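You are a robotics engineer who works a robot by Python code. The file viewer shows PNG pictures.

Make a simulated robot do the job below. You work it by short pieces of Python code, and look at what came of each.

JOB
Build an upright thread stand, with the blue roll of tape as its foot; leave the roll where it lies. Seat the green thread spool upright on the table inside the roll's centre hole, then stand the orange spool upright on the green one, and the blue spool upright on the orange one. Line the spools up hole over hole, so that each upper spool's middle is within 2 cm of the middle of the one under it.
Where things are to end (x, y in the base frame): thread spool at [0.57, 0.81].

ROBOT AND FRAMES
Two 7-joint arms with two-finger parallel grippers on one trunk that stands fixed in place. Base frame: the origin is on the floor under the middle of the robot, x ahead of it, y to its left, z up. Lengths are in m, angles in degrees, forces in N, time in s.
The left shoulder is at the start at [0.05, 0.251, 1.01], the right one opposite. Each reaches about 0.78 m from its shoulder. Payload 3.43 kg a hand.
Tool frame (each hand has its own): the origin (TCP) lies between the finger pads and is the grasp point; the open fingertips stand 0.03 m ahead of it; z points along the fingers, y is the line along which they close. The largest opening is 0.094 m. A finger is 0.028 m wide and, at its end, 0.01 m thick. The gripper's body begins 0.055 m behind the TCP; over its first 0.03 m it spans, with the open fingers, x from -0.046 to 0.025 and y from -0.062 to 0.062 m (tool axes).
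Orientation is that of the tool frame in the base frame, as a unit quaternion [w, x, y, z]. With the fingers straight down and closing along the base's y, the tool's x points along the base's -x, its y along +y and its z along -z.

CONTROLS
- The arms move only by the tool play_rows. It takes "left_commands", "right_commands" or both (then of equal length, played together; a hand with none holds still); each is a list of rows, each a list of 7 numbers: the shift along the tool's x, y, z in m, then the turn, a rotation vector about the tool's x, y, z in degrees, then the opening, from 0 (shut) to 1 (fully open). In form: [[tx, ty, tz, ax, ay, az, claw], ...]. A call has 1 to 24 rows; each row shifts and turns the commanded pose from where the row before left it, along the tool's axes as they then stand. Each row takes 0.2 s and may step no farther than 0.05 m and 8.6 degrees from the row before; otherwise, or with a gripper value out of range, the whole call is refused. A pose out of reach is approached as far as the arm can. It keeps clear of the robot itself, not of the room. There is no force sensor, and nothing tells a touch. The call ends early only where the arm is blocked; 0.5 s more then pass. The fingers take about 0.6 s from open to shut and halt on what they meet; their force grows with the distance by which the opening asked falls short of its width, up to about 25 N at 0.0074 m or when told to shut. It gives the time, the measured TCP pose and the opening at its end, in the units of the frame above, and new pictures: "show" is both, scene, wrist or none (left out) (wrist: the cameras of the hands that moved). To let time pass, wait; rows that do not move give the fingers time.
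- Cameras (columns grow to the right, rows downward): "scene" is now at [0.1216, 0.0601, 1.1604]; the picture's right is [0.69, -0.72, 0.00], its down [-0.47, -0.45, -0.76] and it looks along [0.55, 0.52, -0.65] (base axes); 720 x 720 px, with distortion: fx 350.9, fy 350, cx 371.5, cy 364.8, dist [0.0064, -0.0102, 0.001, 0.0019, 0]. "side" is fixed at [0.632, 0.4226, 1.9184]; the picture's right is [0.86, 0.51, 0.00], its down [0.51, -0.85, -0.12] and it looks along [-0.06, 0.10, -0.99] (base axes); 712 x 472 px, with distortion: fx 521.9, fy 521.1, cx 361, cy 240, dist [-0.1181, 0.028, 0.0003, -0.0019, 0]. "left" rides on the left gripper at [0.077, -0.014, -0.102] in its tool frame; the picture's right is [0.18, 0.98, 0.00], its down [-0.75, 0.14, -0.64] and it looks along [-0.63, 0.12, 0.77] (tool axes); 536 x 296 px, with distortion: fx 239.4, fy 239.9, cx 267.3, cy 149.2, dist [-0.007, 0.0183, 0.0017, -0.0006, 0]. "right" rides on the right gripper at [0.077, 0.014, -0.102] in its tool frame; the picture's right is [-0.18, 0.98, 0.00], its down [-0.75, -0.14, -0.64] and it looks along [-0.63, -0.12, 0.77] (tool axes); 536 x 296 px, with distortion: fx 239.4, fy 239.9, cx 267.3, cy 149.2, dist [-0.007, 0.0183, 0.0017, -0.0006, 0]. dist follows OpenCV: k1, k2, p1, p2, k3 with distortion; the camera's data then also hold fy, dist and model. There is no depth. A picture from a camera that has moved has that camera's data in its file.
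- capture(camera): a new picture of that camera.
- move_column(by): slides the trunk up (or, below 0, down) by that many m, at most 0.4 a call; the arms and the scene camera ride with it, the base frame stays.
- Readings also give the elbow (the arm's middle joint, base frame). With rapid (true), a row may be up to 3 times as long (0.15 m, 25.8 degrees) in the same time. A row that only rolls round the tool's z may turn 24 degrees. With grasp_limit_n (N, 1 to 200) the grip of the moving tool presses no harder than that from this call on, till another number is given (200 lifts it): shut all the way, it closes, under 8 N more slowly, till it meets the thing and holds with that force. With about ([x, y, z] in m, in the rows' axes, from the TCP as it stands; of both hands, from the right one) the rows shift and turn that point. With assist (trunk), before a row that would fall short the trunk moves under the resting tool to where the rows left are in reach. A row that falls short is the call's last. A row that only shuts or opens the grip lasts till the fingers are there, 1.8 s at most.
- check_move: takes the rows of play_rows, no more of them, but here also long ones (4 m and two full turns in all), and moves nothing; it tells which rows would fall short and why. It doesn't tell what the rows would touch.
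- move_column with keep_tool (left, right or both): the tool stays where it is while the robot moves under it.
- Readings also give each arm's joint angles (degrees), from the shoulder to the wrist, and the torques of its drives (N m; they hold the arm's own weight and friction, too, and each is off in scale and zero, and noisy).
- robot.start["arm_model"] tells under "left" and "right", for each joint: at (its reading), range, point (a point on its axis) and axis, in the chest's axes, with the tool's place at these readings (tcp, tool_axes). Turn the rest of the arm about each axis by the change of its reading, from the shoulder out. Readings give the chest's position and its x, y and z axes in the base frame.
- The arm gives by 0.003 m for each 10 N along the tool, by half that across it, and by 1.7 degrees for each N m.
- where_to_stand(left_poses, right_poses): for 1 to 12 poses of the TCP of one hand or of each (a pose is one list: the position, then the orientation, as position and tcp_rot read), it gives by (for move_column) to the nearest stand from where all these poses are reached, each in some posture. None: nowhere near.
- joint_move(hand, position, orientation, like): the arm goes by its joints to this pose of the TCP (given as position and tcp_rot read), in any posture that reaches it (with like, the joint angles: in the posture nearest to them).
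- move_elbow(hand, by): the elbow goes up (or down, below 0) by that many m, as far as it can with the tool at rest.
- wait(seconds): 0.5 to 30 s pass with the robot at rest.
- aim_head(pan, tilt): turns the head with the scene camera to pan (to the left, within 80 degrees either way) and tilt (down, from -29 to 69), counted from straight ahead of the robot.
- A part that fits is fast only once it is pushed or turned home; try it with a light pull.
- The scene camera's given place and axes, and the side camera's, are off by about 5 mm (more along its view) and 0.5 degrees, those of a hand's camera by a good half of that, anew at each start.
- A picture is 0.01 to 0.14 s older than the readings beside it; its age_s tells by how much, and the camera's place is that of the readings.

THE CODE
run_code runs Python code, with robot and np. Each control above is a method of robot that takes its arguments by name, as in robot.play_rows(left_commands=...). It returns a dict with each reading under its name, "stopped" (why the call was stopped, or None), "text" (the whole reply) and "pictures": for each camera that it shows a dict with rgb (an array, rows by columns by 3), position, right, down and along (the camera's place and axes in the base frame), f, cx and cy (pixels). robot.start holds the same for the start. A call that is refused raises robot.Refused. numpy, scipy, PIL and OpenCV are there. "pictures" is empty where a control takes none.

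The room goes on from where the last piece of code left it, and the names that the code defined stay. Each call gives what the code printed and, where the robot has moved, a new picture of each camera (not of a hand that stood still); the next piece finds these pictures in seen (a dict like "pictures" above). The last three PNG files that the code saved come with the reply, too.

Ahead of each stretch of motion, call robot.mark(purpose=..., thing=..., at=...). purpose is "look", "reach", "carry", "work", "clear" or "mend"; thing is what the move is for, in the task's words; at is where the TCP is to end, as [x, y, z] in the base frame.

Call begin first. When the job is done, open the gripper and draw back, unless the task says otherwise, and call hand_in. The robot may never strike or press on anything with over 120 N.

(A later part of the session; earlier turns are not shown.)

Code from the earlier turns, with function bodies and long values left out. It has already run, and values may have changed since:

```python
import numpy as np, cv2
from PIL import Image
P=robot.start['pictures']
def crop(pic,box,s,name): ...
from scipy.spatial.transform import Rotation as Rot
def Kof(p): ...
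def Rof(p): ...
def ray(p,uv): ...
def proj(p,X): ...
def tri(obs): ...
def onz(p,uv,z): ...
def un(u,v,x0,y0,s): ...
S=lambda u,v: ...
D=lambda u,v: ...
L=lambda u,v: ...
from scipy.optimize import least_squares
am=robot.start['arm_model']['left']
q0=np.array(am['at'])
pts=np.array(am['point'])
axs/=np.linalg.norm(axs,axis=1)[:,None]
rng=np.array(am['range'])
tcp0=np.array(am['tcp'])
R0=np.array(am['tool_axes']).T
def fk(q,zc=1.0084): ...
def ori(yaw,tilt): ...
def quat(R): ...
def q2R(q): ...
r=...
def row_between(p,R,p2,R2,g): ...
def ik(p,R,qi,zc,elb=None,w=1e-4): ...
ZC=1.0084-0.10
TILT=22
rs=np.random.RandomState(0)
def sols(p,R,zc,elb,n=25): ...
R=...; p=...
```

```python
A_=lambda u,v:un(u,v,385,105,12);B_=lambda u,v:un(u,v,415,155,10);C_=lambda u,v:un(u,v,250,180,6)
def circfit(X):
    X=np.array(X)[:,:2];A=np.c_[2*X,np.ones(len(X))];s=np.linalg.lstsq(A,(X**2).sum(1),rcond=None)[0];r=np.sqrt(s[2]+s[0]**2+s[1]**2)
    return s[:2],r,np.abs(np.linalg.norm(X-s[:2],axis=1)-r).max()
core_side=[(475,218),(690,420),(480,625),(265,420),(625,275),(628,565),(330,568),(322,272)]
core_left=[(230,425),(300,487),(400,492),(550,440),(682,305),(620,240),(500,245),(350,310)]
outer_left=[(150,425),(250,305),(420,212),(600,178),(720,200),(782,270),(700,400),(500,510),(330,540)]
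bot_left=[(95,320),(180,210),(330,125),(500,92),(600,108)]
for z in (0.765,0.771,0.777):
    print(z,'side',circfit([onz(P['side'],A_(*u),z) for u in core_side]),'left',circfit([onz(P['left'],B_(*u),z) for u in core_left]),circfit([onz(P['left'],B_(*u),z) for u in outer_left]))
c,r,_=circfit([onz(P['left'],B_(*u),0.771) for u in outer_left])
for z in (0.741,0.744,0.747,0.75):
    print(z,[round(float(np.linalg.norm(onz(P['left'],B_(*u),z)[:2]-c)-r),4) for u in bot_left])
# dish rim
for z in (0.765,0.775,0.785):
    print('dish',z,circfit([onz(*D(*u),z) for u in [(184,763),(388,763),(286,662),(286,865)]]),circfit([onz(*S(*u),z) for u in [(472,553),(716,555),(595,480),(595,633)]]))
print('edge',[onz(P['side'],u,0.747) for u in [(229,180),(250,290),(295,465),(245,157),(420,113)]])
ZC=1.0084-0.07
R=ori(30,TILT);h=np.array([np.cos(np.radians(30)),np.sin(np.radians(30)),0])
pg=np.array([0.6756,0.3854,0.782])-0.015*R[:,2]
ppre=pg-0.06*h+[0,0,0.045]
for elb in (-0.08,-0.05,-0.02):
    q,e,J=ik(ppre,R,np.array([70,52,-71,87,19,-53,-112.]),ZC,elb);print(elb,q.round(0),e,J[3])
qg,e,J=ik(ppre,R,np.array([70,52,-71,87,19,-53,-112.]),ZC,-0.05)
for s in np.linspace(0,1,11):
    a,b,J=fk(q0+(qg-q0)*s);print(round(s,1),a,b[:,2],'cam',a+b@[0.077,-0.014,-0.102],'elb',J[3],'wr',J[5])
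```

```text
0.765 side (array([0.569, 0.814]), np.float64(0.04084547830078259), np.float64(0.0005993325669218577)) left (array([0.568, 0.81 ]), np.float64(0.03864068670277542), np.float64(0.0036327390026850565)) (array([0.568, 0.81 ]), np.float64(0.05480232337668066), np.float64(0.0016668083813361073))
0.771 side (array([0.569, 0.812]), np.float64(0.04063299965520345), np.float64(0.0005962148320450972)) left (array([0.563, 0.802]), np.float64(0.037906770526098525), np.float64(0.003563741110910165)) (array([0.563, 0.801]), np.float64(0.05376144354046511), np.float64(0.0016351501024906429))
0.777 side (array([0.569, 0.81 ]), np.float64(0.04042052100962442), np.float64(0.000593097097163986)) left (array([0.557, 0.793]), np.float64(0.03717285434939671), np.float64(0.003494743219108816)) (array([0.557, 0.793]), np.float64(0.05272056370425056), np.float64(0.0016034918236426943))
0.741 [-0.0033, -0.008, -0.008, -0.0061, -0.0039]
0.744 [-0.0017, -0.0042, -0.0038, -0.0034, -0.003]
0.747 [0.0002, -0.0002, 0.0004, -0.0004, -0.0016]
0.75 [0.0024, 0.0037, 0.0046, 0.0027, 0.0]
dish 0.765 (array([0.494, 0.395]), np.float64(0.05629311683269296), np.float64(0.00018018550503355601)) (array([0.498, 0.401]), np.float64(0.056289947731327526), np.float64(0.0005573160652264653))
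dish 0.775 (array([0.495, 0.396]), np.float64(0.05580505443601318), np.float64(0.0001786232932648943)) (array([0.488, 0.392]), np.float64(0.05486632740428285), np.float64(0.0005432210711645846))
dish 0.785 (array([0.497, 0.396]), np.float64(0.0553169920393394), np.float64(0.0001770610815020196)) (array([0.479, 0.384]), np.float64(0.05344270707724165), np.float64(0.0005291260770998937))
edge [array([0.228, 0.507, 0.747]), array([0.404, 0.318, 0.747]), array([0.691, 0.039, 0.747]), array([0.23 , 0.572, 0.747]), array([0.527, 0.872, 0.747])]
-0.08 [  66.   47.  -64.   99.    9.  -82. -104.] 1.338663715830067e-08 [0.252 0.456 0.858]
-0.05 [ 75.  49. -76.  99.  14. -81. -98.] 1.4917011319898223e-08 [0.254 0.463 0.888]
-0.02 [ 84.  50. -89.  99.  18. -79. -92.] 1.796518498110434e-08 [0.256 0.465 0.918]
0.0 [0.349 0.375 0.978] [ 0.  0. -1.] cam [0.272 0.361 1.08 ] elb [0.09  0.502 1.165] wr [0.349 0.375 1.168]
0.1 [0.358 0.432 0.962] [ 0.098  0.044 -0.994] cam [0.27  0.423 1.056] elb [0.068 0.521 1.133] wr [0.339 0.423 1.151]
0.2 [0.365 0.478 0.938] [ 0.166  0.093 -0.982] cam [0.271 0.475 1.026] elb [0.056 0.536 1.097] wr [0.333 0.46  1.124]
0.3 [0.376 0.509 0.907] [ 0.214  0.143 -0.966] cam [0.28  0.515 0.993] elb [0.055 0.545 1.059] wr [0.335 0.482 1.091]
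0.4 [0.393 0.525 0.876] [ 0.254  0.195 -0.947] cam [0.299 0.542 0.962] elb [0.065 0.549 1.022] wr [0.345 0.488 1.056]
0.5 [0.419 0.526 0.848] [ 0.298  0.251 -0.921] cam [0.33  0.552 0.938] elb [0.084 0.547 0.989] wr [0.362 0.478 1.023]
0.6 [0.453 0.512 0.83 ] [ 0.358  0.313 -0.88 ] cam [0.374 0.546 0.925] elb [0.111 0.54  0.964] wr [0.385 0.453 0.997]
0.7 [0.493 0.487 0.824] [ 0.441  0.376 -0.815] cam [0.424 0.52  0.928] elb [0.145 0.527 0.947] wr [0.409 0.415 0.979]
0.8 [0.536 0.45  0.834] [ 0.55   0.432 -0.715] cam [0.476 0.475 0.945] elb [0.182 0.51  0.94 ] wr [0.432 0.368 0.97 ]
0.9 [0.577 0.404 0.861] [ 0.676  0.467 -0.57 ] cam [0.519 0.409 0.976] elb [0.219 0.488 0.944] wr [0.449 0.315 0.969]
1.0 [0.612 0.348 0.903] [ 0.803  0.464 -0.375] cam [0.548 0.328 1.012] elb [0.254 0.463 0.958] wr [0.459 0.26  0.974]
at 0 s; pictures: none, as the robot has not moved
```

```python
p0=np.array(robot.start['left_position'])
def sweep(qg):
    T=np.array([fk(q0+(qg-q0)*s)[0] for s in np.linspace(0,1,21)])
    d=(T[-1]-T[0]);d/=np.linalg.norm(d);dev=np.linalg.norm(np.cross(T-T[0],d),axis=1).max()
    return round(T[:,2].min(),3),round(min(T[0,2],T[-1,2])-T[:,2].min(),3),round(dev,3)
for yaw,tilt in ((30,22),(15,22),(30,40),(30,10)):
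  R=ori(yaw,tilt)
  for pe in ([0.612,0.348,0.92],[0.60,0.345,0.98],[0.57,0.33,1.02]):
    qi=np.array([70,52,-71,87,19,-53,-112.])
    for elb in (-0.12,-0.05,0.03,0.1):
        q,e,J=ik(np.array(pe),R,qi,1.0084,elb)
        print(yaw,tilt,pe,elb,q.round(0),round(e,4),sweep(q))
```

```text
30 22 [0.612, 0.348, 0.92] -0.12 [  56.   41.  -46.   99.    3.  -85. -117.] 0.0 (np.float64(0.846), np.float64(0.074), np.float64(0.188))
30 22 [0.612, 0.348, 0.92] -0.05 [  75.   49.  -73.   99.   14.  -82. -101.] 0.0 (np.float64(0.836), np.float64(0.084), np.float64(0.189))
30 22 [0.612, 0.348, 0.92] 0.03 [ 100.   49. -106.   99.   25.  -76.  -85.] 0.0 (np.float64(0.813), np.float64(0.107), np.float64(0.186))
30 22 [0.612, 0.348, 0.92] 0.1 [ 119.   41. -133.   99.   34.  -69.  -70.] 0.0 (np.float64(0.787), np.float64(0.133), np.float64(0.179))
30 22 [0.6, 0.345, 0.98] -0.12 [  58.   36.  -35.  102.    2.  -92. -128.] 0.0 (np.float64(0.882), np.float64(0.095), np.float64(0.177))
30 22 [0.6, 0.345, 0.98] -0.05 [  74.   47.  -61.  102.   16.  -89. -111.] 0.0 (np.float64(0.876), np.float64(0.102), np.float64(0.176))
30 22 [0.6, 0.345, 0.98] 0.03 [ 99.  51. -93. 102.  29. -83. -95.] 0.0 (np.float64(0.858), np.float64(0.119), np.float64(0.172))
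30 22 [0.6, 0.345, 0.98] 0.1 [ 120.   46. -122.  102.   38.  -74.  -82.] 0.0 (np.float64(0.836), np.float64(0.142), np.float64(0.166))
30 22 [0.57, 0.33, 1.02] -0.12 [  59.   31.  -29.  108.    0. -102. -135.] 0.0 (np.float64(0.901), np.float64(0.077), np.float64(0.167))
30 22 [0.57, 0.33, 1.02] -0.05 [  74.   45.  -53.  108.   17.  -99. -116.] 0.0 (np.float64(0.898), np.float64(0.08), np.float64(0.161))
30 22 [0.57, 0.33, 1.02] 0.03 [  98.   51.  -84.  108.   31.  -92. -100.] 0.0 (np.float64(0.887), np.float64(0.091), np.float64(0.155))
30 22 [0.57, 0.33, 1.02] 0.1 [ 121.   49. -113.  108.   41.  -83.  -88.] 0.0 (np.float64(0.87), np.float64(0.108), np.float64(0.147))
15 22 [0.612, 0.348, 0.92] -0.12 [  51.   47.  -41.  103.   14.  -70. -126.] 0.0 (np.float64(0.867), np.float64(0.053), np.float64(0.163))
15 22 [0.612, 0.348, 0.92] -0.05 [  72.   56.  -70.  103.   20.  -65. -110.] 0.0 (np.float64(0.859), np.float64(0.061), np.float64(0.172))
15 22 [0.612, 0.348, 0.92] 0.03 [ 102.   57. -108.  103.   24.  -59.  -92.] 0.0 (np.float64(0.836), np.float64(0.084), np.float64(0.177))
15 22 [0.612, 0.348, 0.92] 0.1 [ 123.   48. -138.  103.   26.  -52.  -75.] 0.0 (np.float64(0.808), np.float64(0.112), np.float64(0.173))
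15 22 [0.6, 0.345, 0.98] -0.12 [  54.   43.  -31.  106.   17.  -79. -136.] 0.0 (np.float64(0.902), np.float64(0.075), np.float64(0.151))
15 22 [0.6, 0.345, 0.98] -0.05 [  71.   55.  -57.  106.   25.  -73. -120.] 0.0 (np.float64(0.898), np.float64(0.08), np.float64(0.156))
15 22 [0.6, 0.345, 0.98] 0.03 [ 101.   59.  -95.  106.   32.  -65. -103.] 0.0 (np.float64(0.88), np.float64(0.098), np.float64(0.16))
15 22 [0.6, 0.345, 0.98] 0.1 [ 125.   53. -128.  106.   36.  -56.  -89.] 0.0 (np.float64(0.856), np.float64(0.122), np.float64(0.157))
15 22 [0.57, 0.33, 1.02] -0.12 [  55.   39.  -25.  112.   17.  -90. -141.] 0.0 (np.float64(0.919), np.float64(0.058), np.float64(0.14))
15 22 [0.57, 0.33, 1.02] -0.05 [  71.   53.  -49.  112.   28.  -83. -123.] 0.0 (np.float64(0.919), np.float64(0.059), np.float64(0.141))
15 22 [0.57, 0.33, 1.02] 0.03 [ 100.   60.  -86.  112.   36.  -74. -108.] 0.0 (np.float64(0.907), np.float64(0.07), np.float64(0.142))
15 22 [0.57, 0.33, 1.02] 0.1 [ 127.   57. -120.  112.   41.  -64.  -95.] 0.0 (np.float64(0.887), np.float64(0.09), np.float64(0.139))
30 40 [0.612, 0.348, 0.92] -0.12 [  58.   33.  -34.   91.   14.  -96. -131.] 0.0 (np.float64(0.855), np.float64(0.065), np.float64(0.176))
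30 40 [0.612, 0.348, 0.92] -0.05 [  75.   44.  -61.   91.   32.  -89. -115.] 0.0 (np.float64(0.848), np.float64(0.072), np.float64(0.17))
30 40 [0.612, 0.348, 0.92] 0.03 [  99.   48.  -96.   91.   47.  -78. -101.] 0.0 (np.float64(0.831), np.float64(0.089), np.float64(0.162))
30 40 [0.612, 0.348, 0.92] 0.1 [ 119.   42. -125.   91.   59.  -65.  -91.] 0.0 (np.float64(0.809), np.float64(0.111), np.float64(0.152))
30 40 [0.6, 0.345, 0.98] -0.12 [  61.   23.  -20.   92.    4. -105. -145.] 0.0 (np.float64(0.892), np.float64(0.086), np.float64(0.177))
30 40 [0.6, 0.345, 0.98] -0.05 [  75.   40.  -49.   92.   30.  -99. -123.] 0.0 (np.float64(0.885), np.float64(0.092), np.float64(0.165))
30 40 [0.6, 0.345, 0.98] 0.03 [  97.   48.  -83.   92.   48.  -87. -109.] 0.0 (np.float64(0.873), np.float64(0.105), np.float64(0.154))
30 40 [0.6, 0.345, 0.98] 0.1 [ 119.   46. -113.   92.   61.  -75. -100.] 0.0 (np.float64(0.854), np.float64(0.123), np.float64(0.144))
30 40 [0.57, 0.33, 1.02] -0.12 [  62.   12.  -10.   98.   -9. -114. -157.] 0.0 (np.float64(0.914), np.float64(0.064), np.float64(0.178))
30 40 [0.57, 0.33, 1.02] -0.05 [  75.   37.  -41.   98.   27. -109. -127.] 0.0 (np.float64(0.907), np.float64(0.071), np.float64(0.155))
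30 40 [0.57, 0.33, 1.02] 0.03 [  96.   47.  -73.   98.   48.  -97. -111.] 0.0 (np.float64(0.899), np.float64(0.078), np.float64(0.141))
30 40 [0.57, 0.33, 1.02] 0.1 [ 119.   48. -104.   98.   61.  -85. -102.] 0.0 (np.float64(0.886), np.float64(0.091), np.float64(0.13))
30 10 [0.612, 0.348, 0.92] -0.12 [  55.   44.  -53.  101.   -9.  -80. -107.] 0.0 (np.float64(0.84), np.float64(0.08), np.float64(0.205))
30 10 [0.612, 0.348, 0.92] -0.05 [ 75.  50. -81. 101.   0. -81. -91.] 0.0 (np.float64(0.826), np.float64(0.094), np.float64(0.21))
30 10 [0.612, 0.348, 0.92] 0.03 [ 100.   47. -114.  101.   11.  -79.  -74.] 0.0 (np.float64(0.797), np.float64(0.123), np.float64(0.208))
30 10 [0.612, 0.348, 0.92] 0.1 [ 118.   37. -140.  101.   21.  -74.  -57.] 0.0 (np.float64(0.763), np.float64(0.157), np.float64(0.204))
30 10 [0.6, 0.345, 0.98] -0.12 [  56.   41.  -43.  105.   -7.  -85. -119.] 0.0 (np.float64(0.876), np.float64(0.101), np.float64(0.189))
30 10 [0.6, 0.345, 0.98] -0.05 [  74.   49.  -69.  105.    4.  -85. -103.] 0.0 (np.float64(0.867), np.float64(0.11), np.float64(0.193))
30 10 [0.6, 0.345, 0.98] 0.03 [ 100.   51. -101.  105.   14.  -83.  -86.] 0.0 (np.float64(0.845), np.float64(0.133), np.float64(0.191))
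30 10 [0.6, 0.345, 0.98] 0.1 [ 120.   45. -128.  105.   23.  -78.  -71.] 0.0 (np.float64(0.818), np.float64(0.159), np.float64(0.186))
30 10 [0.57, 0.33, 1.02] -0.12 [  57.   38.  -38.  112.   -7.  -93. -126.] 0.0 (np.float64(0.895), np.float64(0.083), np.float64(0.175))
30 10 [0.57, 0.33, 1.02] -0.05 [  74.   48.  -61.  112.    5.  -93. -109.] 0.0 (np.float64(0.89), np.float64(0.087), np.float64(0.175))
30 10 [0.57, 0.33, 1.02] 0.03 [ 99.  52. -92. 112.  17. -90. -92.] 0.0 (np.float64(0.875), np.float64(0.103), np.float64(0.171))
30 10 [0.57, 0.33, 1.02] 0.1 [ 121.   48. -120.  112.   26.  -85.  -78.] 0.0 (np.float64(0.854), np.float64(0.124), np.float64(0.164))
at 0 s; pictures: none, as the robot has not moved
```

```python
G=np.array([0.6756,0.3854,0.782])
for yaw,tilt in ((15,22),(5,22),(10,30),(20,30)):
  R=ori(yaw,tilt);h=np.array([np.cos(np.radians(yaw)),np.sin(np.radians(yaw)),0])
  for back,z in ((0.08,0.92),(0.11,0.93),(0.14,0.93)):
    pe=G-back*h;pe[2]=z
    qi=np.array([70,52,-71,87,19,-53,-112.])
    for elb in (-0.11,-0.07):
        q,e,J=ik(np.array(pe),R,qi,1.0084,elb)
        print(yaw,tilt,pe,elb,q.round(0),[float(x) for x in sweep(q)],J[3])
```

```text
15 22 [0.598 0.365 0.92 ] -0.11 [  50.   53.  -41.  106.   16.  -68. -124.] [0.874, 0.046, 0.153] [0.207 0.48  0.898]
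15 22 [0.598 0.365 0.92 ] -0.07 [  62.   58.  -58.  106.   19.  -65. -115.] [0.871, 0.049, 0.16] [0.206 0.496 0.938]
15 22 [0.569 0.357 0.93 ] -0.11 [  48.   55.  -38.  114.   17.  -73. -123.] [0.882, 0.048, 0.143] [0.195 0.487 0.898]
15 22 [0.569 0.357 0.93 ] -0.07 [  60.   61.  -54.  114.   20.  -70. -114.] [0.88, 0.05, 0.15] [0.193 0.503 0.938]
15 22 [0.54  0.349 0.93 ] -0.11 [  45.   57.  -37.  121.   17.  -77. -121.] [0.882, 0.048, 0.136] [0.181 0.496 0.898]
15 22 [0.54  0.349 0.93 ] -0.07 [  57.   64.  -52.  121.   19.  -74. -112.] [0.882, 0.048, 0.143] [0.179 0.511 0.938]
5 22 [0.596 0.378 0.92 ] -0.11 [  44.   57.  -34.  105.   28.  -56. -136.] [0.892, 0.028, 0.13] [0.181 0.495 0.898]
5 22 [0.596 0.378 0.92 ] -0.07 [  56.   64.  -51.  105.   28.  -52. -126.] [0.89, 0.03, 0.14] [0.178 0.511 0.938]
5 22 [0.566 0.376 0.93 ] -0.11 [  39.   60.  -28.  113.   28.  -60. -135.] [0.901, 0.029, 0.115] [0.162 0.505 0.898]
5 22 [0.566 0.376 0.93 ] -0.07 [  51.   67.  -44.  113.   29.  -55. -125.] [0.901, 0.029, 0.126] [0.158 0.52  0.938]
5 22 [0.536 0.373 0.93 ] -0.11 [  32.   63.  -22.  120.   28.  -62. -133.] [0.903, 0.027, 0.102] [0.14  0.513 0.898]
5 22 [0.536 0.373 0.93 ] -0.07 [  43.   71.  -37.  120.   29.  -57. -123.] [0.904, 0.026, 0.113] [0.136 0.528 0.938]
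10 30 [0.597 0.372 0.92 ] -0.11 [  50.   52.  -35.  103.   30.  -70. -137.] [0.884, 0.036, 0.136] [0.208 0.479 0.898]
10 30 [0.597 0.372 0.92 ] -0.07 [  61.   59.  -51.  103.   34.  -65. -128.] [0.882, 0.038, 0.142] [0.203 0.497 0.938]
10 30 [0.567 0.366 0.93 ] -0.11 [  47.   55.  -31.  111.   31.  -74. -135.] [0.893, 0.037, 0.125] [0.194 0.488 0.898]
10 30 [0.567 0.366 0.93 ] -0.07 [  58.   62.  -47.  111.   34.  -69. -127.] [0.892, 0.038, 0.13] [0.187 0.506 0.938]
10 30 [0.538 0.361 0.93 ] -0.11 [  43.   58.  -28.  118.   31.  -77. -132.] [0.895, 0.035, 0.115] [0.176 0.498 0.898]
10 30 [0.538 0.361 0.93 ] -0.07 [  54.   65.  -43.  118.   34.  -72. -124.] [0.895, 0.035, 0.121] [0.17  0.515 0.938]
20 30 [0.6   0.358 0.92 ] -0.11 [  55.   47.  -41.  102.   20.  -80. -127.] [0.867, 0.053, 0.157] [0.234 0.459 0.898]
20 30 [0.6   0.358 0.92 ] -0.07 [  66.   53.  -56.  102.   25.  -77. -118.] [0.864, 0.056, 0.16] [0.23  0.478 0.938]
20 30 [0.572 0.348 0.93 ] -0.11 [  54.   49.  -39.  110.   21.  -85. -125.] [0.874, 0.056, 0.148] [0.225 0.466 0.898]
20 30 [0.572 0.348 0.93 ] -0.07 [  64.   55.  -54.  110.   26.  -82. -117.] [0.873, 0.057, 0.151] [0.222 0.485 0.938]
20 30 [0.544 0.338 0.93 ] -0.11 [  52.   51.  -39.  117.   21.  -89. -122.] [0.875, 0.055, 0.142] [0.215 0.474 0.898]
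20 30 [0.544 0.338 0.93 ] -0.07 [  63.   57.  -53.  117.   26.  -86. -114.] [0.874, 0.056, 0.144] [0.212 0.492 0.938]
at 0 s; pictures: none, as the robot has not moved
```

```python
def hv(yaw): return np.array([np.cos(np.radians(yaw)),np.sin(np.radians(yaw)),0])
R=ori(10,TILT);pe=G-0.09*hv(10);pe[2]=0.925
q,e,J=ik(pe,R,np.array([60,60,-55,108,24,-60,-120.]),1.0084,-0.06);print(q.round(0),sweep(q))
robot.mark(purpose='reach',thing='green thread spool',at=[float(pe[0]),float(pe[1]),float(pe[2]-0.08)])
r=robot.joint_move(hand='left',position=[float(x) for x in pe],orientation=quat(R),like=[float(x) for x in q]);print(r['text'])
if r['stopped'] is None and np.linalg.norm(np.array(r['left_position'])-pe)<0.01 and r['left_elbow'][2]>0.91:
    r=robot.move_column(by=-0.08);print(r['text'])
last=r
```

```text
[  62.   64.  -58.  109.   24.  -59. -117.] (np.float64(0.884), np.float64(0.041), np.float64(0.149))
t: 3.4
left_position: [0.5849, 0.3695, 0.9241]
left_tcp_rot: [-0.049, 0.824, 0.073, 0.559]
left_width: 0.0941
left_joint angles: [62.0, 63.5, -57.7, 108.7, 23.7, -59.4, -117.4]
left_joint torques: [10.31, 4.07, 6.45, 1.6, -0.84, 0.46, -0.03]
left_elbow: [0.1878, 0.5061, 0.9512]
right_position: [0.3409, 0.0067, 1.0464]
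right_tcp_rot: [0.0, 0.0, 1.0, 0.0]
right_width: 0.094
right_joint angles: [125.9, 8.0, -87.2, 87.4, -54.5, 98.4, -97.0]
right_joint torques: [8.93, 2.82, 5.16, -3.13, -0.12, 0.04, -0.02]
right_elbow: [0.2903, -0.2727, 1.1823]
trunk travel left (down, up): [-0.225, 0.207]
chest position: [0.001, 0.0005, 1.0082]
chest axes: [[1.0, 0.0, 0.0], [0.0, 1.0, 0.0], [0.0, 0.0, 1.0]]
head pan, tilt: [43.5, 40.8]
t: 4.9
left_position: [0.5873, 0.3688, 0.8463]
left_tcp_rot: [-0.048, 0.825, 0.072, 0.558]
left_width: 0.0941
left_joint angles: [61.6, 63.4, -57.4, 108.6, 23.5, -59.2, -117.4]
left_joint torques: [10.02, 3.46, 6.62, 1.33, -0.89, 0.51, 0.09]
left_elbow: [0.1869, 0.5085, 0.8699]
right_position: [0.3416, 0.0068, 0.9678]
right_tcp_rot: [0.0, 0.0, 1.0, 0.0]
right_width: 0.094
right_joint angles: [125.7, 8.0, -87.1, 87.6, -54.7, 98.4, -96.9]
right_joint torques: [8.79, 3.19, 4.99, -3.0, -0.19, -0.03, 0.05]
right_elbow: [0.2906, -0.2729, 1.1033]
trunk travel left (down, up): [-0.145, 0.287]
chest position: [0.0004, 0.0002, 0.9303]
chest axes: [[1.0, 0.0, 0.0], [0.0, 1.0, 0.0], [0.0, 0.0, 1.0]]
head pan, tilt: [43.5, 40.8]
at 5 s; pictures: scene, right, left, side
```

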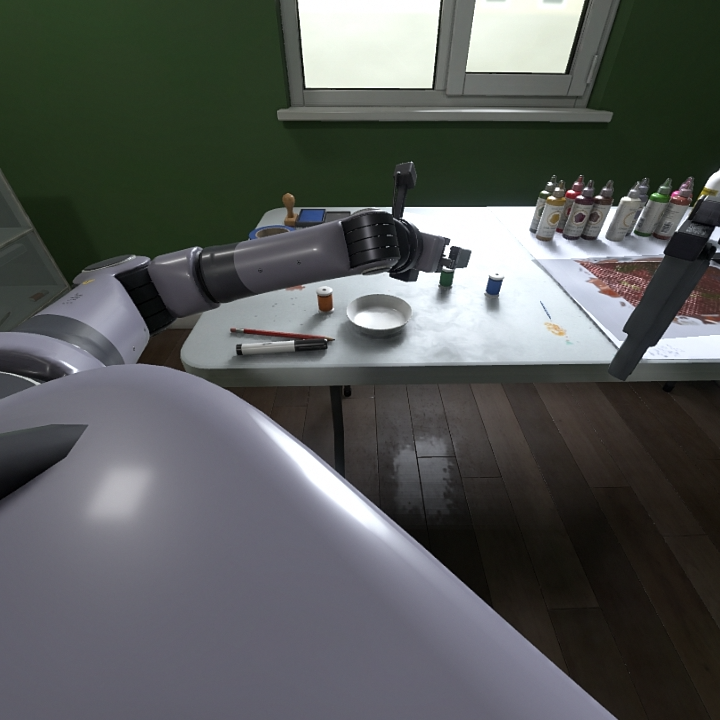

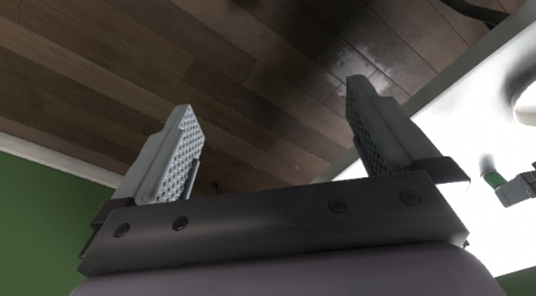

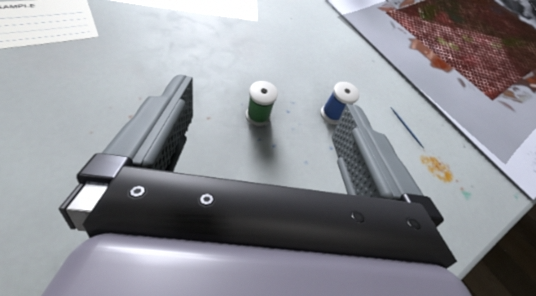

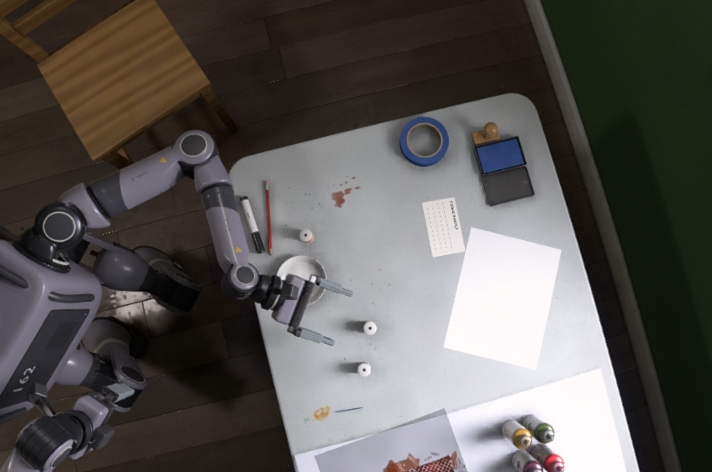

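```python
P1=dict(seen);r1=last
crop(P1['left'],(235,65,375,140),9,'a.png')
crop(P1['scene'],(220,180,520,370),4,'b.png')
crop(P1['side'],(260,250,400,390),8,'c.png')
print({k:v for k,v in P1['left'].items() if k!='rgb'})
print(proj(P1['left'],[[0.6756,0.3854,0.789],[0.6756,0.3854,0.747],[0.7102,0.3032,0.789]]))
```

```text
{'position': array([0.521, 0.373, 0.956]), 'right': array([ 0.238, -0.956,  0.173]), 'down': array([-0.838, -0.292, -0.461]), 'along': array([ 0.491, -0.035, -0.87 ]), 'f': 239.4, 'cx': 267.3, 'cy': 149.2, 'fy': 239.9, 'dist': array([-0.007,  0.018,  0.002, -0.001,  0.   ]), 'model': 'radial', 'age_s': 0.09}
[[262.776  88.509]
 [256.674 115.127]
 [349.291  88.653]]
at 5 s; pictures: a.png, b.png, c.png
```

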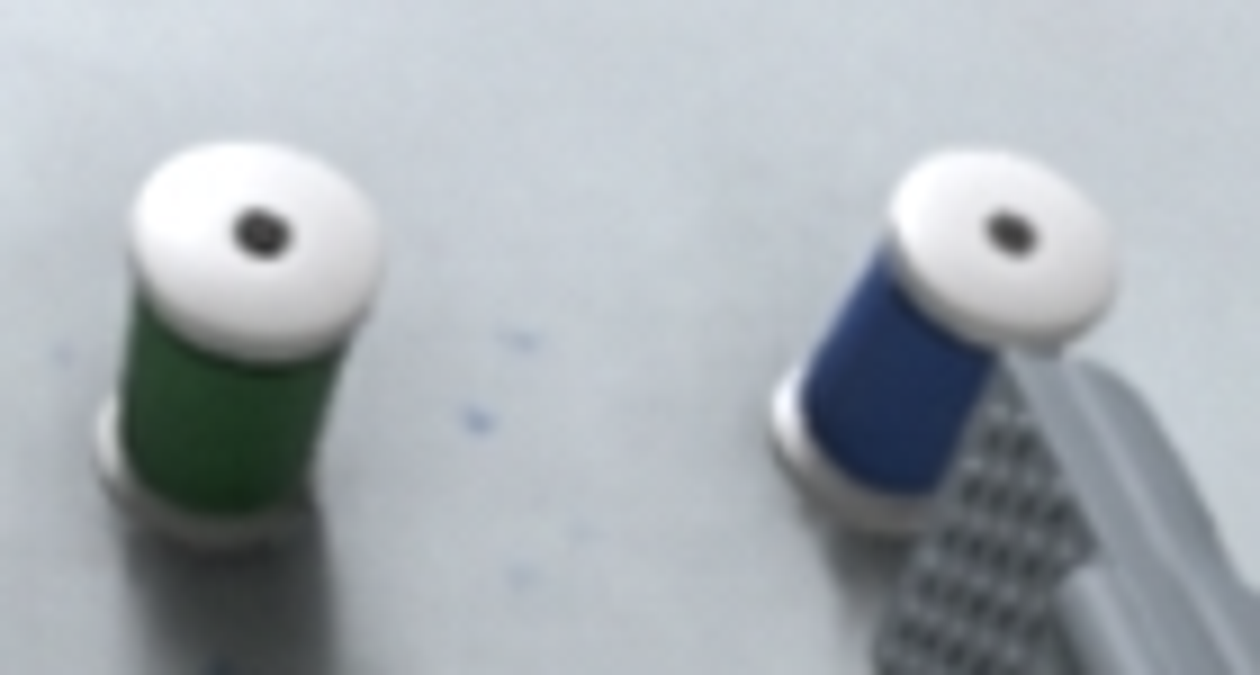

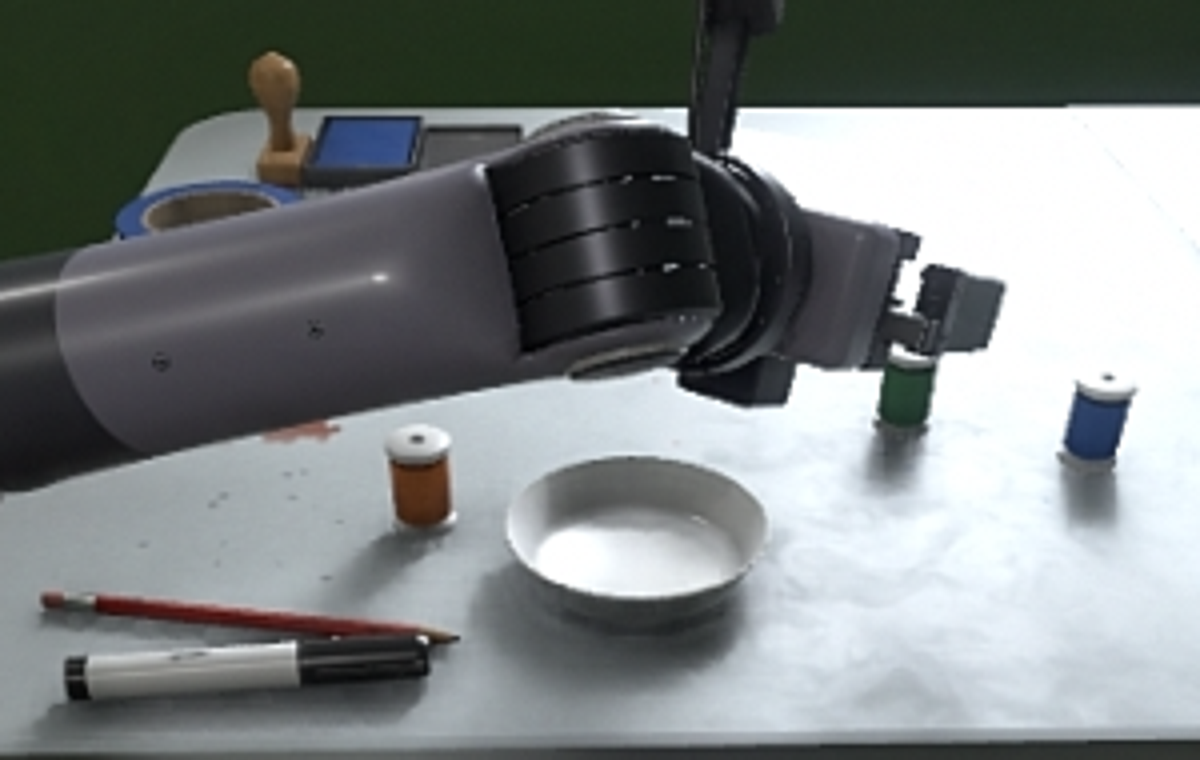

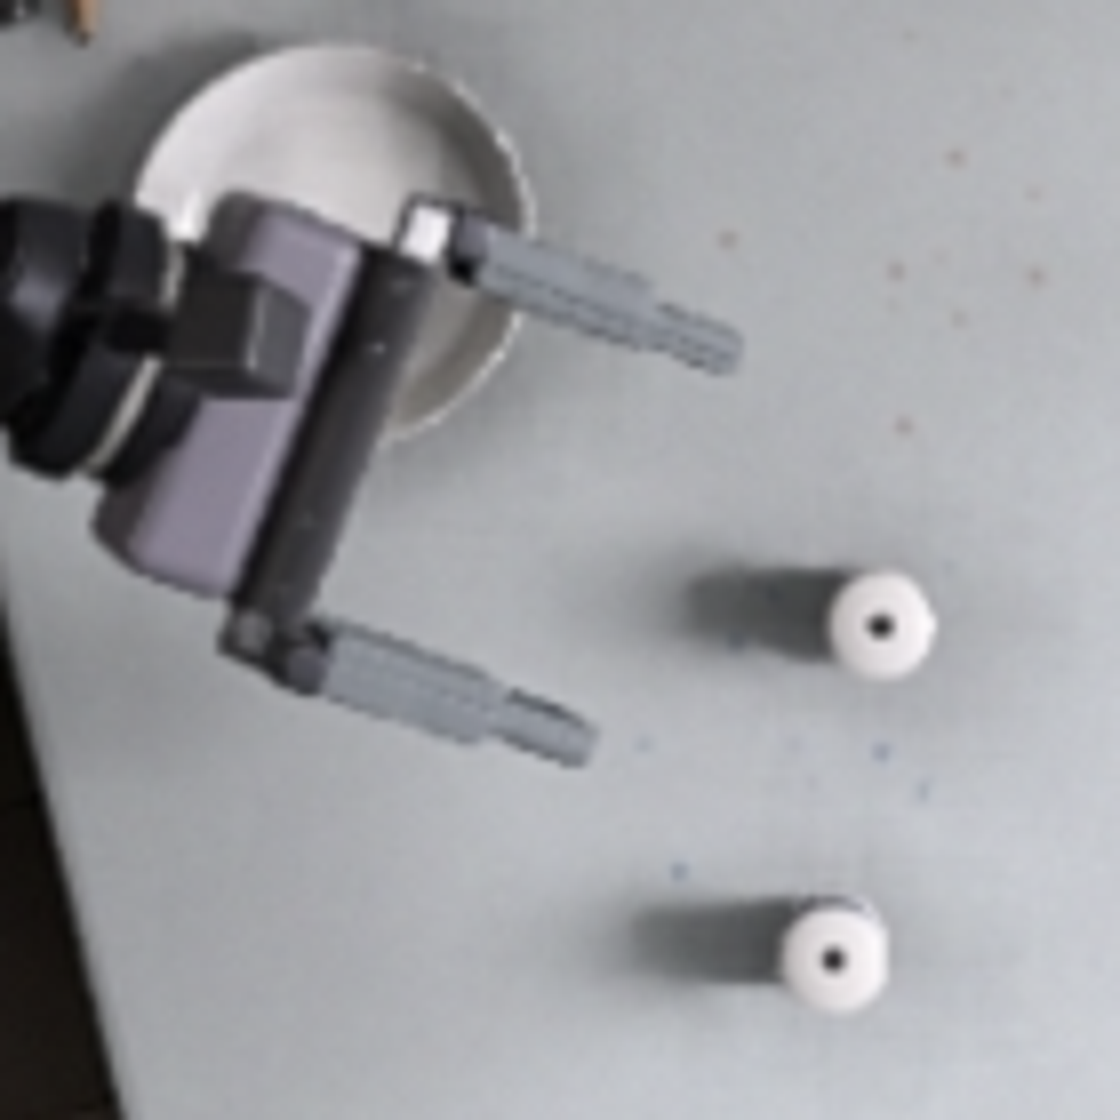

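```python
def pose(r): return np.array(r['left_position'],float),q2R(r['left_tcp_rot'])
print(r1['left_tcp_rot'])
pT,RT=pose(r1)
S1=lambda u,v:(P1['scene'],un(u,v,220,180,4))
def fbox(x):
    a,b,c,d=x
    X=[pT+RT@v for v in ([-a,-b,-c],[-a,b,-c],[-a,b,-d])]
    return (proj(P1['scene'],X)-[S1(679,384)[1],S1(750,406)[1],S1(785,404)[1]]).ravel()
s=least_squares(fbox,[0.05,0.02,0.1,0.07]);print('box',s.x,s.fun)
def blob(pic,uv,rad=3.0,dark=True):
    g=pic['rgb'].astype(float).mean(2);u,v=uv
    for it in range(4):
        x0,y0=int(round(u))-8,int(round(v))-8
        w=g[y0:y0+17,x0:x0+17];yy,xx=np.mgrid[y0:y0+17,x0:x0+17];d=np.hypot(xx-u,yy-v)
        bg=np.median(w[(d>rad)&(d<rad+1.2)]);m=np.clip(bg-w,0,None)*(d<=rad);m=np.clip(m-0.25*m.max(),0,None)
        u,v=(m*xx).sum()/m.sum(),(m*yy).sum()/m.sum()
    return (float(u),float(v))
L1=lambda u,v:(P1['left'],un(u,v,235,65,9))
D1=lambda u,v:(P1['side'],un(u,v,260,250,8))
def Bb(o,rad): return (o[0],blob(o[0],o[1],rad))
def tag(pics,r):
    for k,v in pics.items():
        v['cam']=k
tag(P,robot.start);tag(P1,r1)
OBS=dict(
 orange=[Bb(S(392,472),2.5),Bb(D(302,580),2.5),Bb(L(512,501),3),Bb(S1(417,438),2.5)],
 green=[S(850,372),Bb(D(560,953),2.5),Bb(D1(881,625),2.5),Bb(L1(263,233),5)],
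 blue=[S(1028,406),Bb(D(537,1120),2.5),Bb(D1(833,960),2.5),Bb(L1(1011,233),4.5),S1(1108,377)],
 t_tip=[S(430,664),D(161,660),L(335,297),S1(460,637)],
 t_dot=[S(265,395),Bb(D(511,391),3),Bb(L(790,571),3.5)],
 t_dot2=[S(219,398),Bb(D(494,352),2.5),Bb(L(844,543),2.5)],
 t_paper=[S(535,216),D(965,548)],
 t_card=[S(607,285),D(813,668),(P1['left'],(98.5,35.8))],
 t_paper2=[D(856,1029),(P1['left'],(258,20.5))],
 t_b1=[Bb(D1(881,752),2),Bb(L1(477,420),3)],
 t_b2=[Bb(D1(923,789),2),Bb(L1(520,340),3)],
 t_g1=[Bb(D(225,541),2),Bb(L(537,314),2.5)],
 t_g2=[Bb(D(238,390),2),Bb(L(783,248),2.5)],
)
def corr(p,x):
    i={'left':0,'side':6,'scene':12}[p['cam']];R=Rof(p)
    q=dict(p);q['position']=np.array(p['position'])+R.T@x[i:i+3];R2=Rot.from_rotvec(x[i+3:i+6]).as_matrix()@R
    q['right'],q['down'],q['along']=R2;return q
SIG=np.array([.003]*3+[np.radians(.3)]*3+([.005,.005,.008]+[np.radians(.5)]*3)*2)
KNOWN=[]
def bundle(verbose=True):
    names=list(OBS);X0=np.array([tri(OBS[n])[0] for n in names])
    def f(v):
        x=v[:18];zt,zs=v[18:20];X=v[20:].reshape(-1,3);r=[x/SIG]
        for n,Y in zip(names,X):
            for p,uv in OBS[n]: r.append((proj(corr(p,x),Y)[0]-uv)/(0.5 if p['cam']!='side' else 0.3))
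            if n.startswith('t_') and n!='t_tip': r.append([(Y[2]-zt)/0.0005])
            if n in('orange','green','blue'): r.append([(Y[2]-zs)/0.0003])
        for p,uv,Y,sg in KNOWN: r.append((proj(corr(p,x),Y)[0]-uv)/sg)
        return np.concatenate(r)
    s=least_squares(f,np.r_[np.zeros(18),0.747,0.789,X0.ravel()],loss='soft_l1',x_scale=0.003)
    X=dict(zip(names,s.x[20:].reshape(-1,3)));x=s.x[:18]
    if verbose:
        print('cost',s.cost,'zt,zs',s.x[18:20].round(4),'x/sig',(x/SIG).round(1))
        for n in names: print(n,[round(float(a),4) for a in X[n]],[float(np.linalg.norm(proj(corr(p,x),X[n])[0]-uv).round(1)) for p,uv in OBS[n]])
    return x,X,s.x[18],s.x[19]
xc,X,zt,zs=bundle()
def overlay(pic,polys,box,s,name):
    im=np.array(Image.fromarray(pic['rgb']).crop(box).resize(((box[2]-box[0])*s,(box[3]-box[1])*s),Image.BICUBIC))
    for Y,col in polys:
        uv=(proj(corr(pic,xc),Y)-box[:2]+.5)*s-.5
        cv2.polylines(im,[np.round(uv).astype(np.int32)],True,col,1,cv2.LINE_AA)
    Image.fromarray(im).save(name)
def circ(c,r,z): t=np.linspace(0,2*np.pi,48);return np.c_[c[0]+r*np.cos(t),c[1]+r*np.sin(t),np.full(48,z)]
def pads(p,R,w): return [(np.array([p+R@[a,sg*w/2,b] for a,b in ((.014,.03),(-.014,.03),(-.014,0),(.014,0))]),(255,0,0)) for sg in(1,-1)]
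pl=[(circ(X[n],0.0145,z),(255,0,255)) for n in('green','blue') for z in(zt,zs)]+pads(pT,RT,0.094)
overlay(P1['left'],pl,(140,50,400,180),5,'a.png')
overlay(P1['side'],pl,(260,250,400,390),8,'b.png')
```

```text
[-0.048, 0.825, 0.072, 0.558]
box [0.039 0.015 0.099 0.069] [-0.047  0.159  0.05  -0.081 -0.004 -0.078]
cost 7.03685023665052 zt,zs [0.736 0.779] x/sig [ 0.3  0.6 -0.2 -0.5  0.6  0.1  0.2  0.   0.6  0.2 -0.3  0.  -0.2  1.2 -0.2  0.3 -0.8  0.4]
orange [0.456, 0.4869, 0.7794] [0.3, 0.3, 0.1, 0.1]
green [0.6809, 0.3843, 0.7794] [0.3, 0.1, 0.1, 0.1]
blue [0.7155, 0.3013, 0.7795] [0.4, 0.1, 0.1, 0.2, 0.3]
t_tip [0.4057, 0.4086, 0.7407] [0.2, 0.2, 0.2, 0.6]
t_dot [0.495, 0.6434, 0.7362] [0.1, 0.1, 0.1]
t_dot2 [0.4756, 0.659, 0.7362] [0.2, 0.1, 0.1]
t_paper [0.7664, 0.6982, 0.7361] [0.3, 0.1]
t_card [0.725, 0.5937, 0.7361] [0.2, 0.0, 0.1]
t_paper2 [0.8474, 0.4296, 0.736] [0.2, 0.5]
t_b1 [0.7007, 0.353, 0.7362] [0.1, 0.1]
t_b2 [0.7161, 0.35, 0.7361] [0.1, 0.1]
t_g1 [0.4001, 0.4837, 0.7361] [0.4, 0.8]
t_g2 [0.3597, 0.564, 0.7362] [0.1, 0.2]
at 5 s; pictures: a.png, b.png
```

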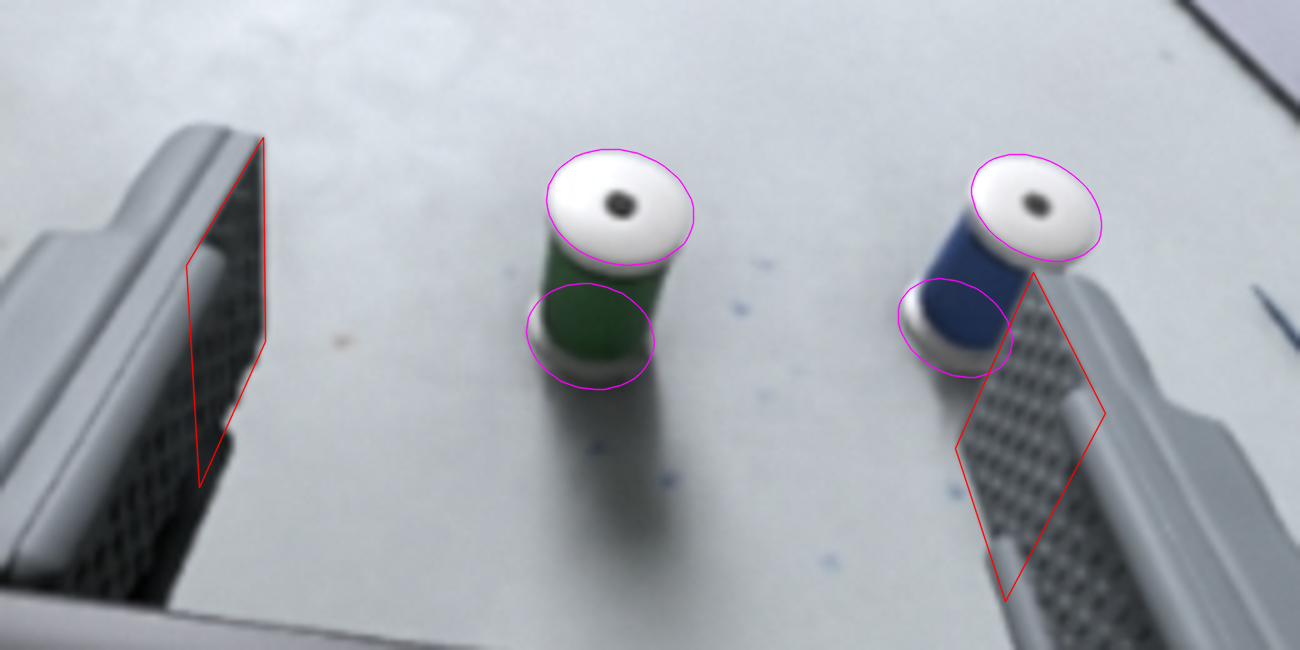

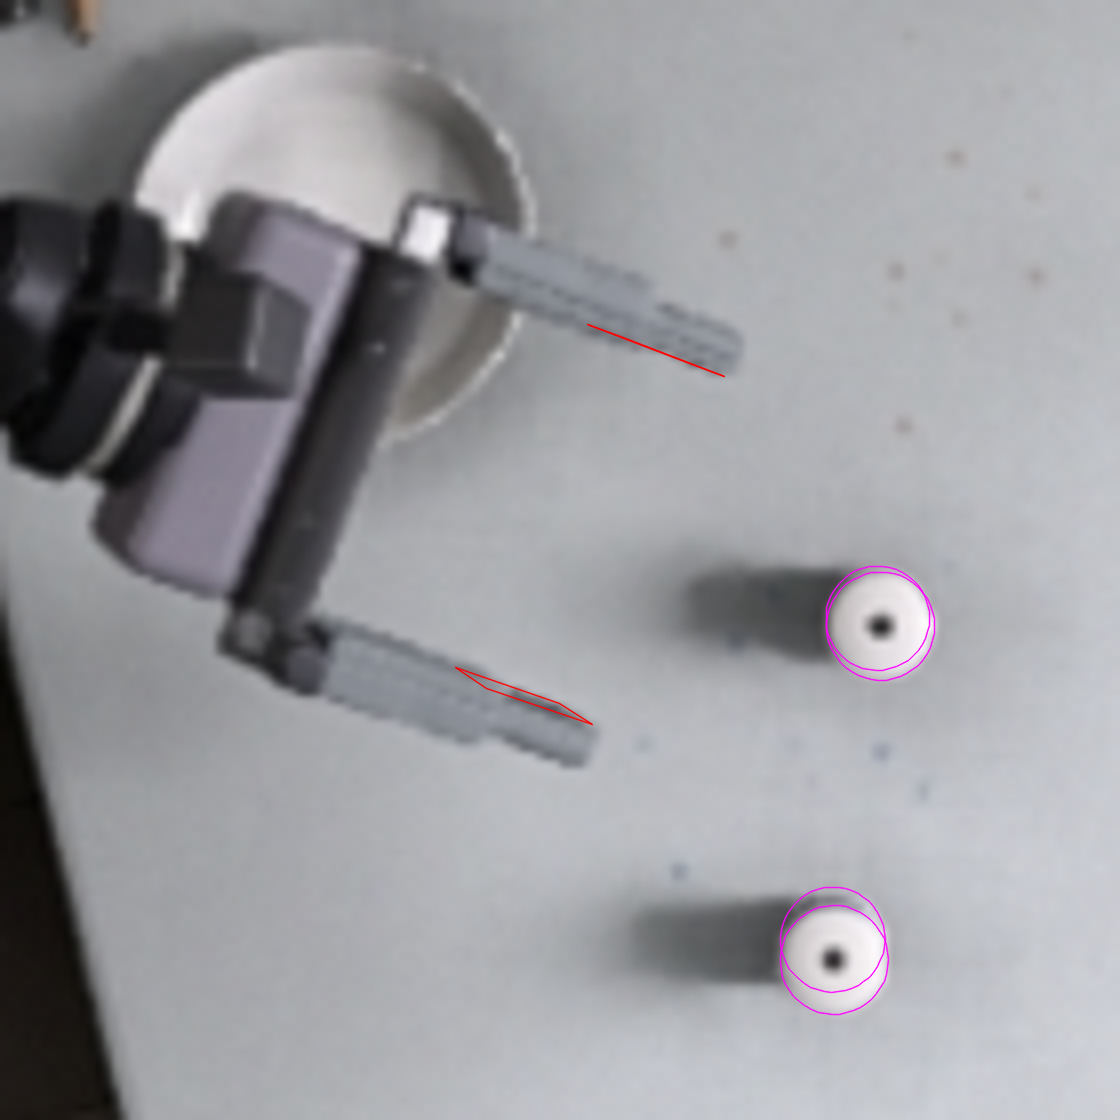

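```python
from scipy.spatial.transform import Slerp
from scipy.interpolate import BSpline
def plan(ctrl,R1,n,g0,g1,start=None,gwin=(0,0.6),rwin=(0,1),ease=True):
    """smooth spline from the present pose by control points to the last one"""
    p,R=start if start is not None else pose(last)
    C=np.array([p]+[np.array(c,float) for c in ctrl]);k=min(3 if len(C)<5 else 2,len(C)-1)
    t=np.r_[[0]*k,np.linspace(0,1,len(C)-k+1),[1]*k];Y=BSpline(t,C,k)(np.linspace(0,1,600))
    sl=np.r_[0,np.cumsum(np.linalg.norm(np.diff(Y,axis=0),axis=1))]
    v=np.ones(n)
    if ease:
        i=np.arange(n);v=np.minimum(1,np.minimum((i+1)/min(3,n/2+.5),(n-i)/min(4.5,n/2+.5)))
    s=np.cumsum(v)/v.sum();SL=Slerp([0,1],Rot.from_matrix([R,R1]));rows=[];tr=[]
    for j,u in enumerate(s):
        p2=np.array([np.interp(u*sl[-1],sl,Y[:,a]) for a in range(3)])
        R2=SL(np.clip((u-rwin[0])/(rwin[1]-rwin[0]),0,1)).as_matrix()
        g=g0+(g1-g0)*np.clip(((j+1)/n-gwin[0])/(gwin[1]-gwin[0]),0,1)
        rows.append(row_between(p,R,p2,R2,g));tr.append((p2,R2));p,R=p2,R2
    a=np.array(rows);assert np.linalg.norm(a[:,:3],axis=1).max()<0.05 and np.linalg.norm(a[:,3:6],axis=1).max()<8.6,(np.linalg.norm(a[:,:3],axis=1).max(),np.linalg.norm(a[:,3:6],axis=1).max())
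    return rows,tr
def play(rows,**kw):
    global last
    last=robot.play_rows(left_commands=rows,**kw)
    print({k:last[k] for k in('stopped','t','left_position','left_tcp_rot','left_width','left_joint angles','left_joint torques','left_elbow','chest position')})
    p,R=pose(last);print('yaw %.2f tilt %.2f roll %.2f'%(np.degrees(np.arctan2(R[1,2],R[0,2])),-np.degrees(np.arcsin(R[2,2])),np.degrees(np.arcsin(R[2,1]))))
    return last
fl=lambda a:[round(float(x),4) for x in a]
OFF=0.015;ZG=0.036
Rg=ori(15,TILT);pg=np.r_[X['green'][:2],zt+ZG]-OFF*Rg[:,2]
rows,tr=plan([pg-0.035*hv(15)+[0,0,0.018],pg],Rg,7,1,0.55)
print(robot.check_move(left_commands=rows)['text'],pg)
robot.mark(purpose='reach',thing='green thread spool',at=fl(pg))
play(rows);
```

```text
every row is in reach [0.667 0.381 0.778]
{'stopped': None, 't': 6.9, 'left_position': [0.6663, 0.3784, 0.7764], 'left_tcp_rot': [-0.073, 0.824, 0.107, 0.552], 'left_width': 0.0519, 'left_joint angles': [60.4, 48.3, -60.5, 84.1, 13.2, -51.3, -115.5], 'left_joint torques': [12.72, 3.87, 6.41, 2.49, -0.8, 0.34, 0.06], 'left_elbow': [0.2411, 0.4605, 0.8366], 'chest position': [0.0004, 0.0002, 0.9303]}
yaw 14.93 tilt 22.35 roll -0.12
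at 7 s; pictures: scene, left, side
```

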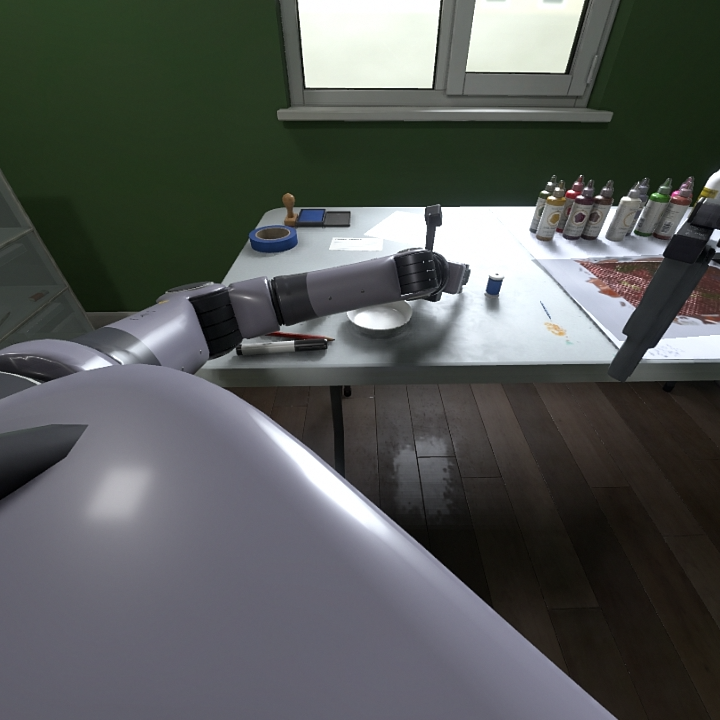

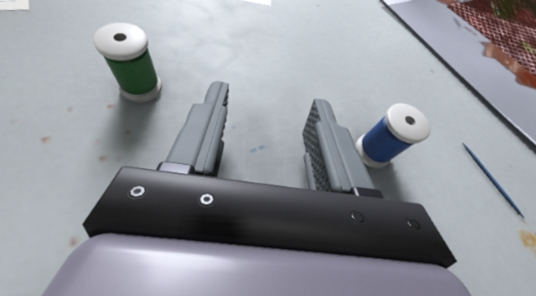

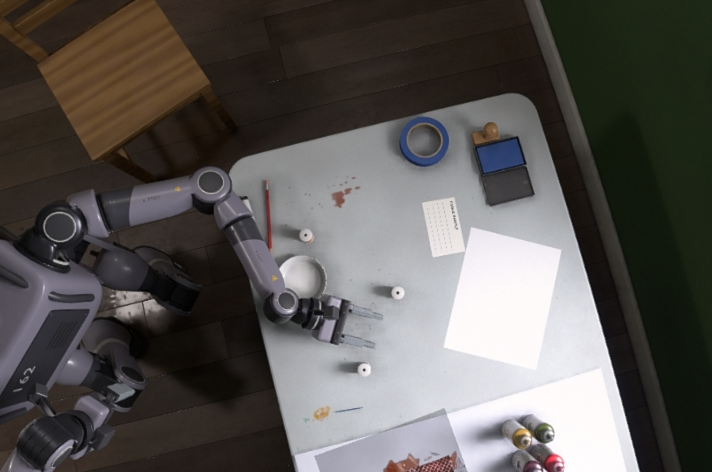

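```python
P2=dict(seen);r2=last;tag(P2,r2)
c2=robot.capture(camera='side')['pictures']['side'];c2['cam']='side'
c3=robot.capture(camera='left')['pictures']['left'];c3['cam']='left'
for pic in (P2['side'],c2):
    print([np.round(blob(pic,u,2.5),2) for u in ((398,293),(364,369.5),(305,234.5))])
for pic in (P2['left'],c3): print(blob(pic,(120,37),6.5),blob(pic,(410,120),6))
OBS['green_old']=OBS.pop('green')
OBS['green']=[(P2['side'],blob(P2['side'],(398,293),2.5)),(P2['left'],blob(P2['left'],(120,37),6.5))]
OBS['blue']+=[(P2['left'],blob(P2['left'],(410,120),6))]
xc,X,zt,zs=bundle()
pT,RT=pose(last)
pl=[(circ(X[n],0.0145,z),(255,0,255)) for n in('green','blue') for z in(zt,zs)]+pads(pT,RT,last['left_width'])
overlay(P2['left'],pl,(70,0,450,190),4,'a.png')
overlay(P2['side'],pl,(230,180,450,400),5,'b.png')
crop(P2['scene'],(230,180,380,270),8,'c.png')
```

```text
[array([397.23, 292.39]), array([363.72, 369.52]), array([305.2 , 234.64])]
[array([397.23, 292.39]), array([363.73, 369.51]), array([305.19, 234.63])]
(119.33113884248796, 36.832072319937105) (409.56929692999915, 119.98230846928472)
(119.33790277707521, 36.83415448429359) (409.5620761115298, 119.97456669178598)
cost 8.271615050537639 zt,zs [0.738 0.781] x/sig [ 0.3  0.8 -0.1 -0.6  0.7 -0.1  0.1  0.   1.1  0.3 -0.2 -0.1 -0.4  0.8 -0.   0.5 -0.9  0.4]
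orange [0.4556, 0.4864, 0.781] [0.3, 0.3, 0.2, 0.1]
blue [0.7134, 0.3013, 0.7811] [0.3, 0.0, 0.0, 0.6, 0.3, 0.2]
t_tip [0.4054, 0.4085, 0.7423] [0.2, 0.2, 0.2, 0.6]
t_dot [0.4946, 0.6421, 0.7377] [0.1, 0.1, 0.1]
t_dot2 [0.4753, 0.6576, 0.7377] [0.3, 0.1, 0.1]
t_paper [0.7647, 0.6961, 0.7376] [0.4, 0.1]
t_card [0.7235, 0.5919, 0.7376] [0.1, 0.1, 0.2]
t_paper2 [0.8448, 0.4288, 0.7375] [0.2, 0.5]
t_b1 [0.6989, 0.3529, 0.7377] [0.1, 0.2]
t_b2 [0.7142, 0.3499, 0.7377] [0.1, 0.2]
t_g1 [0.4, 0.4833, 0.7376] [0.4, 0.8]
t_g2 [0.3599, 0.5632, 0.7377] [0.1, 0.2]
green_old [0.6792, 0.3839, 0.7807] [0.2, 0.0, 0.0, 0.1]
green [0.6919, 0.4796, 0.781] [0.1, 0.1]
at 7 s; pictures: a.png, b.png, c.png
```

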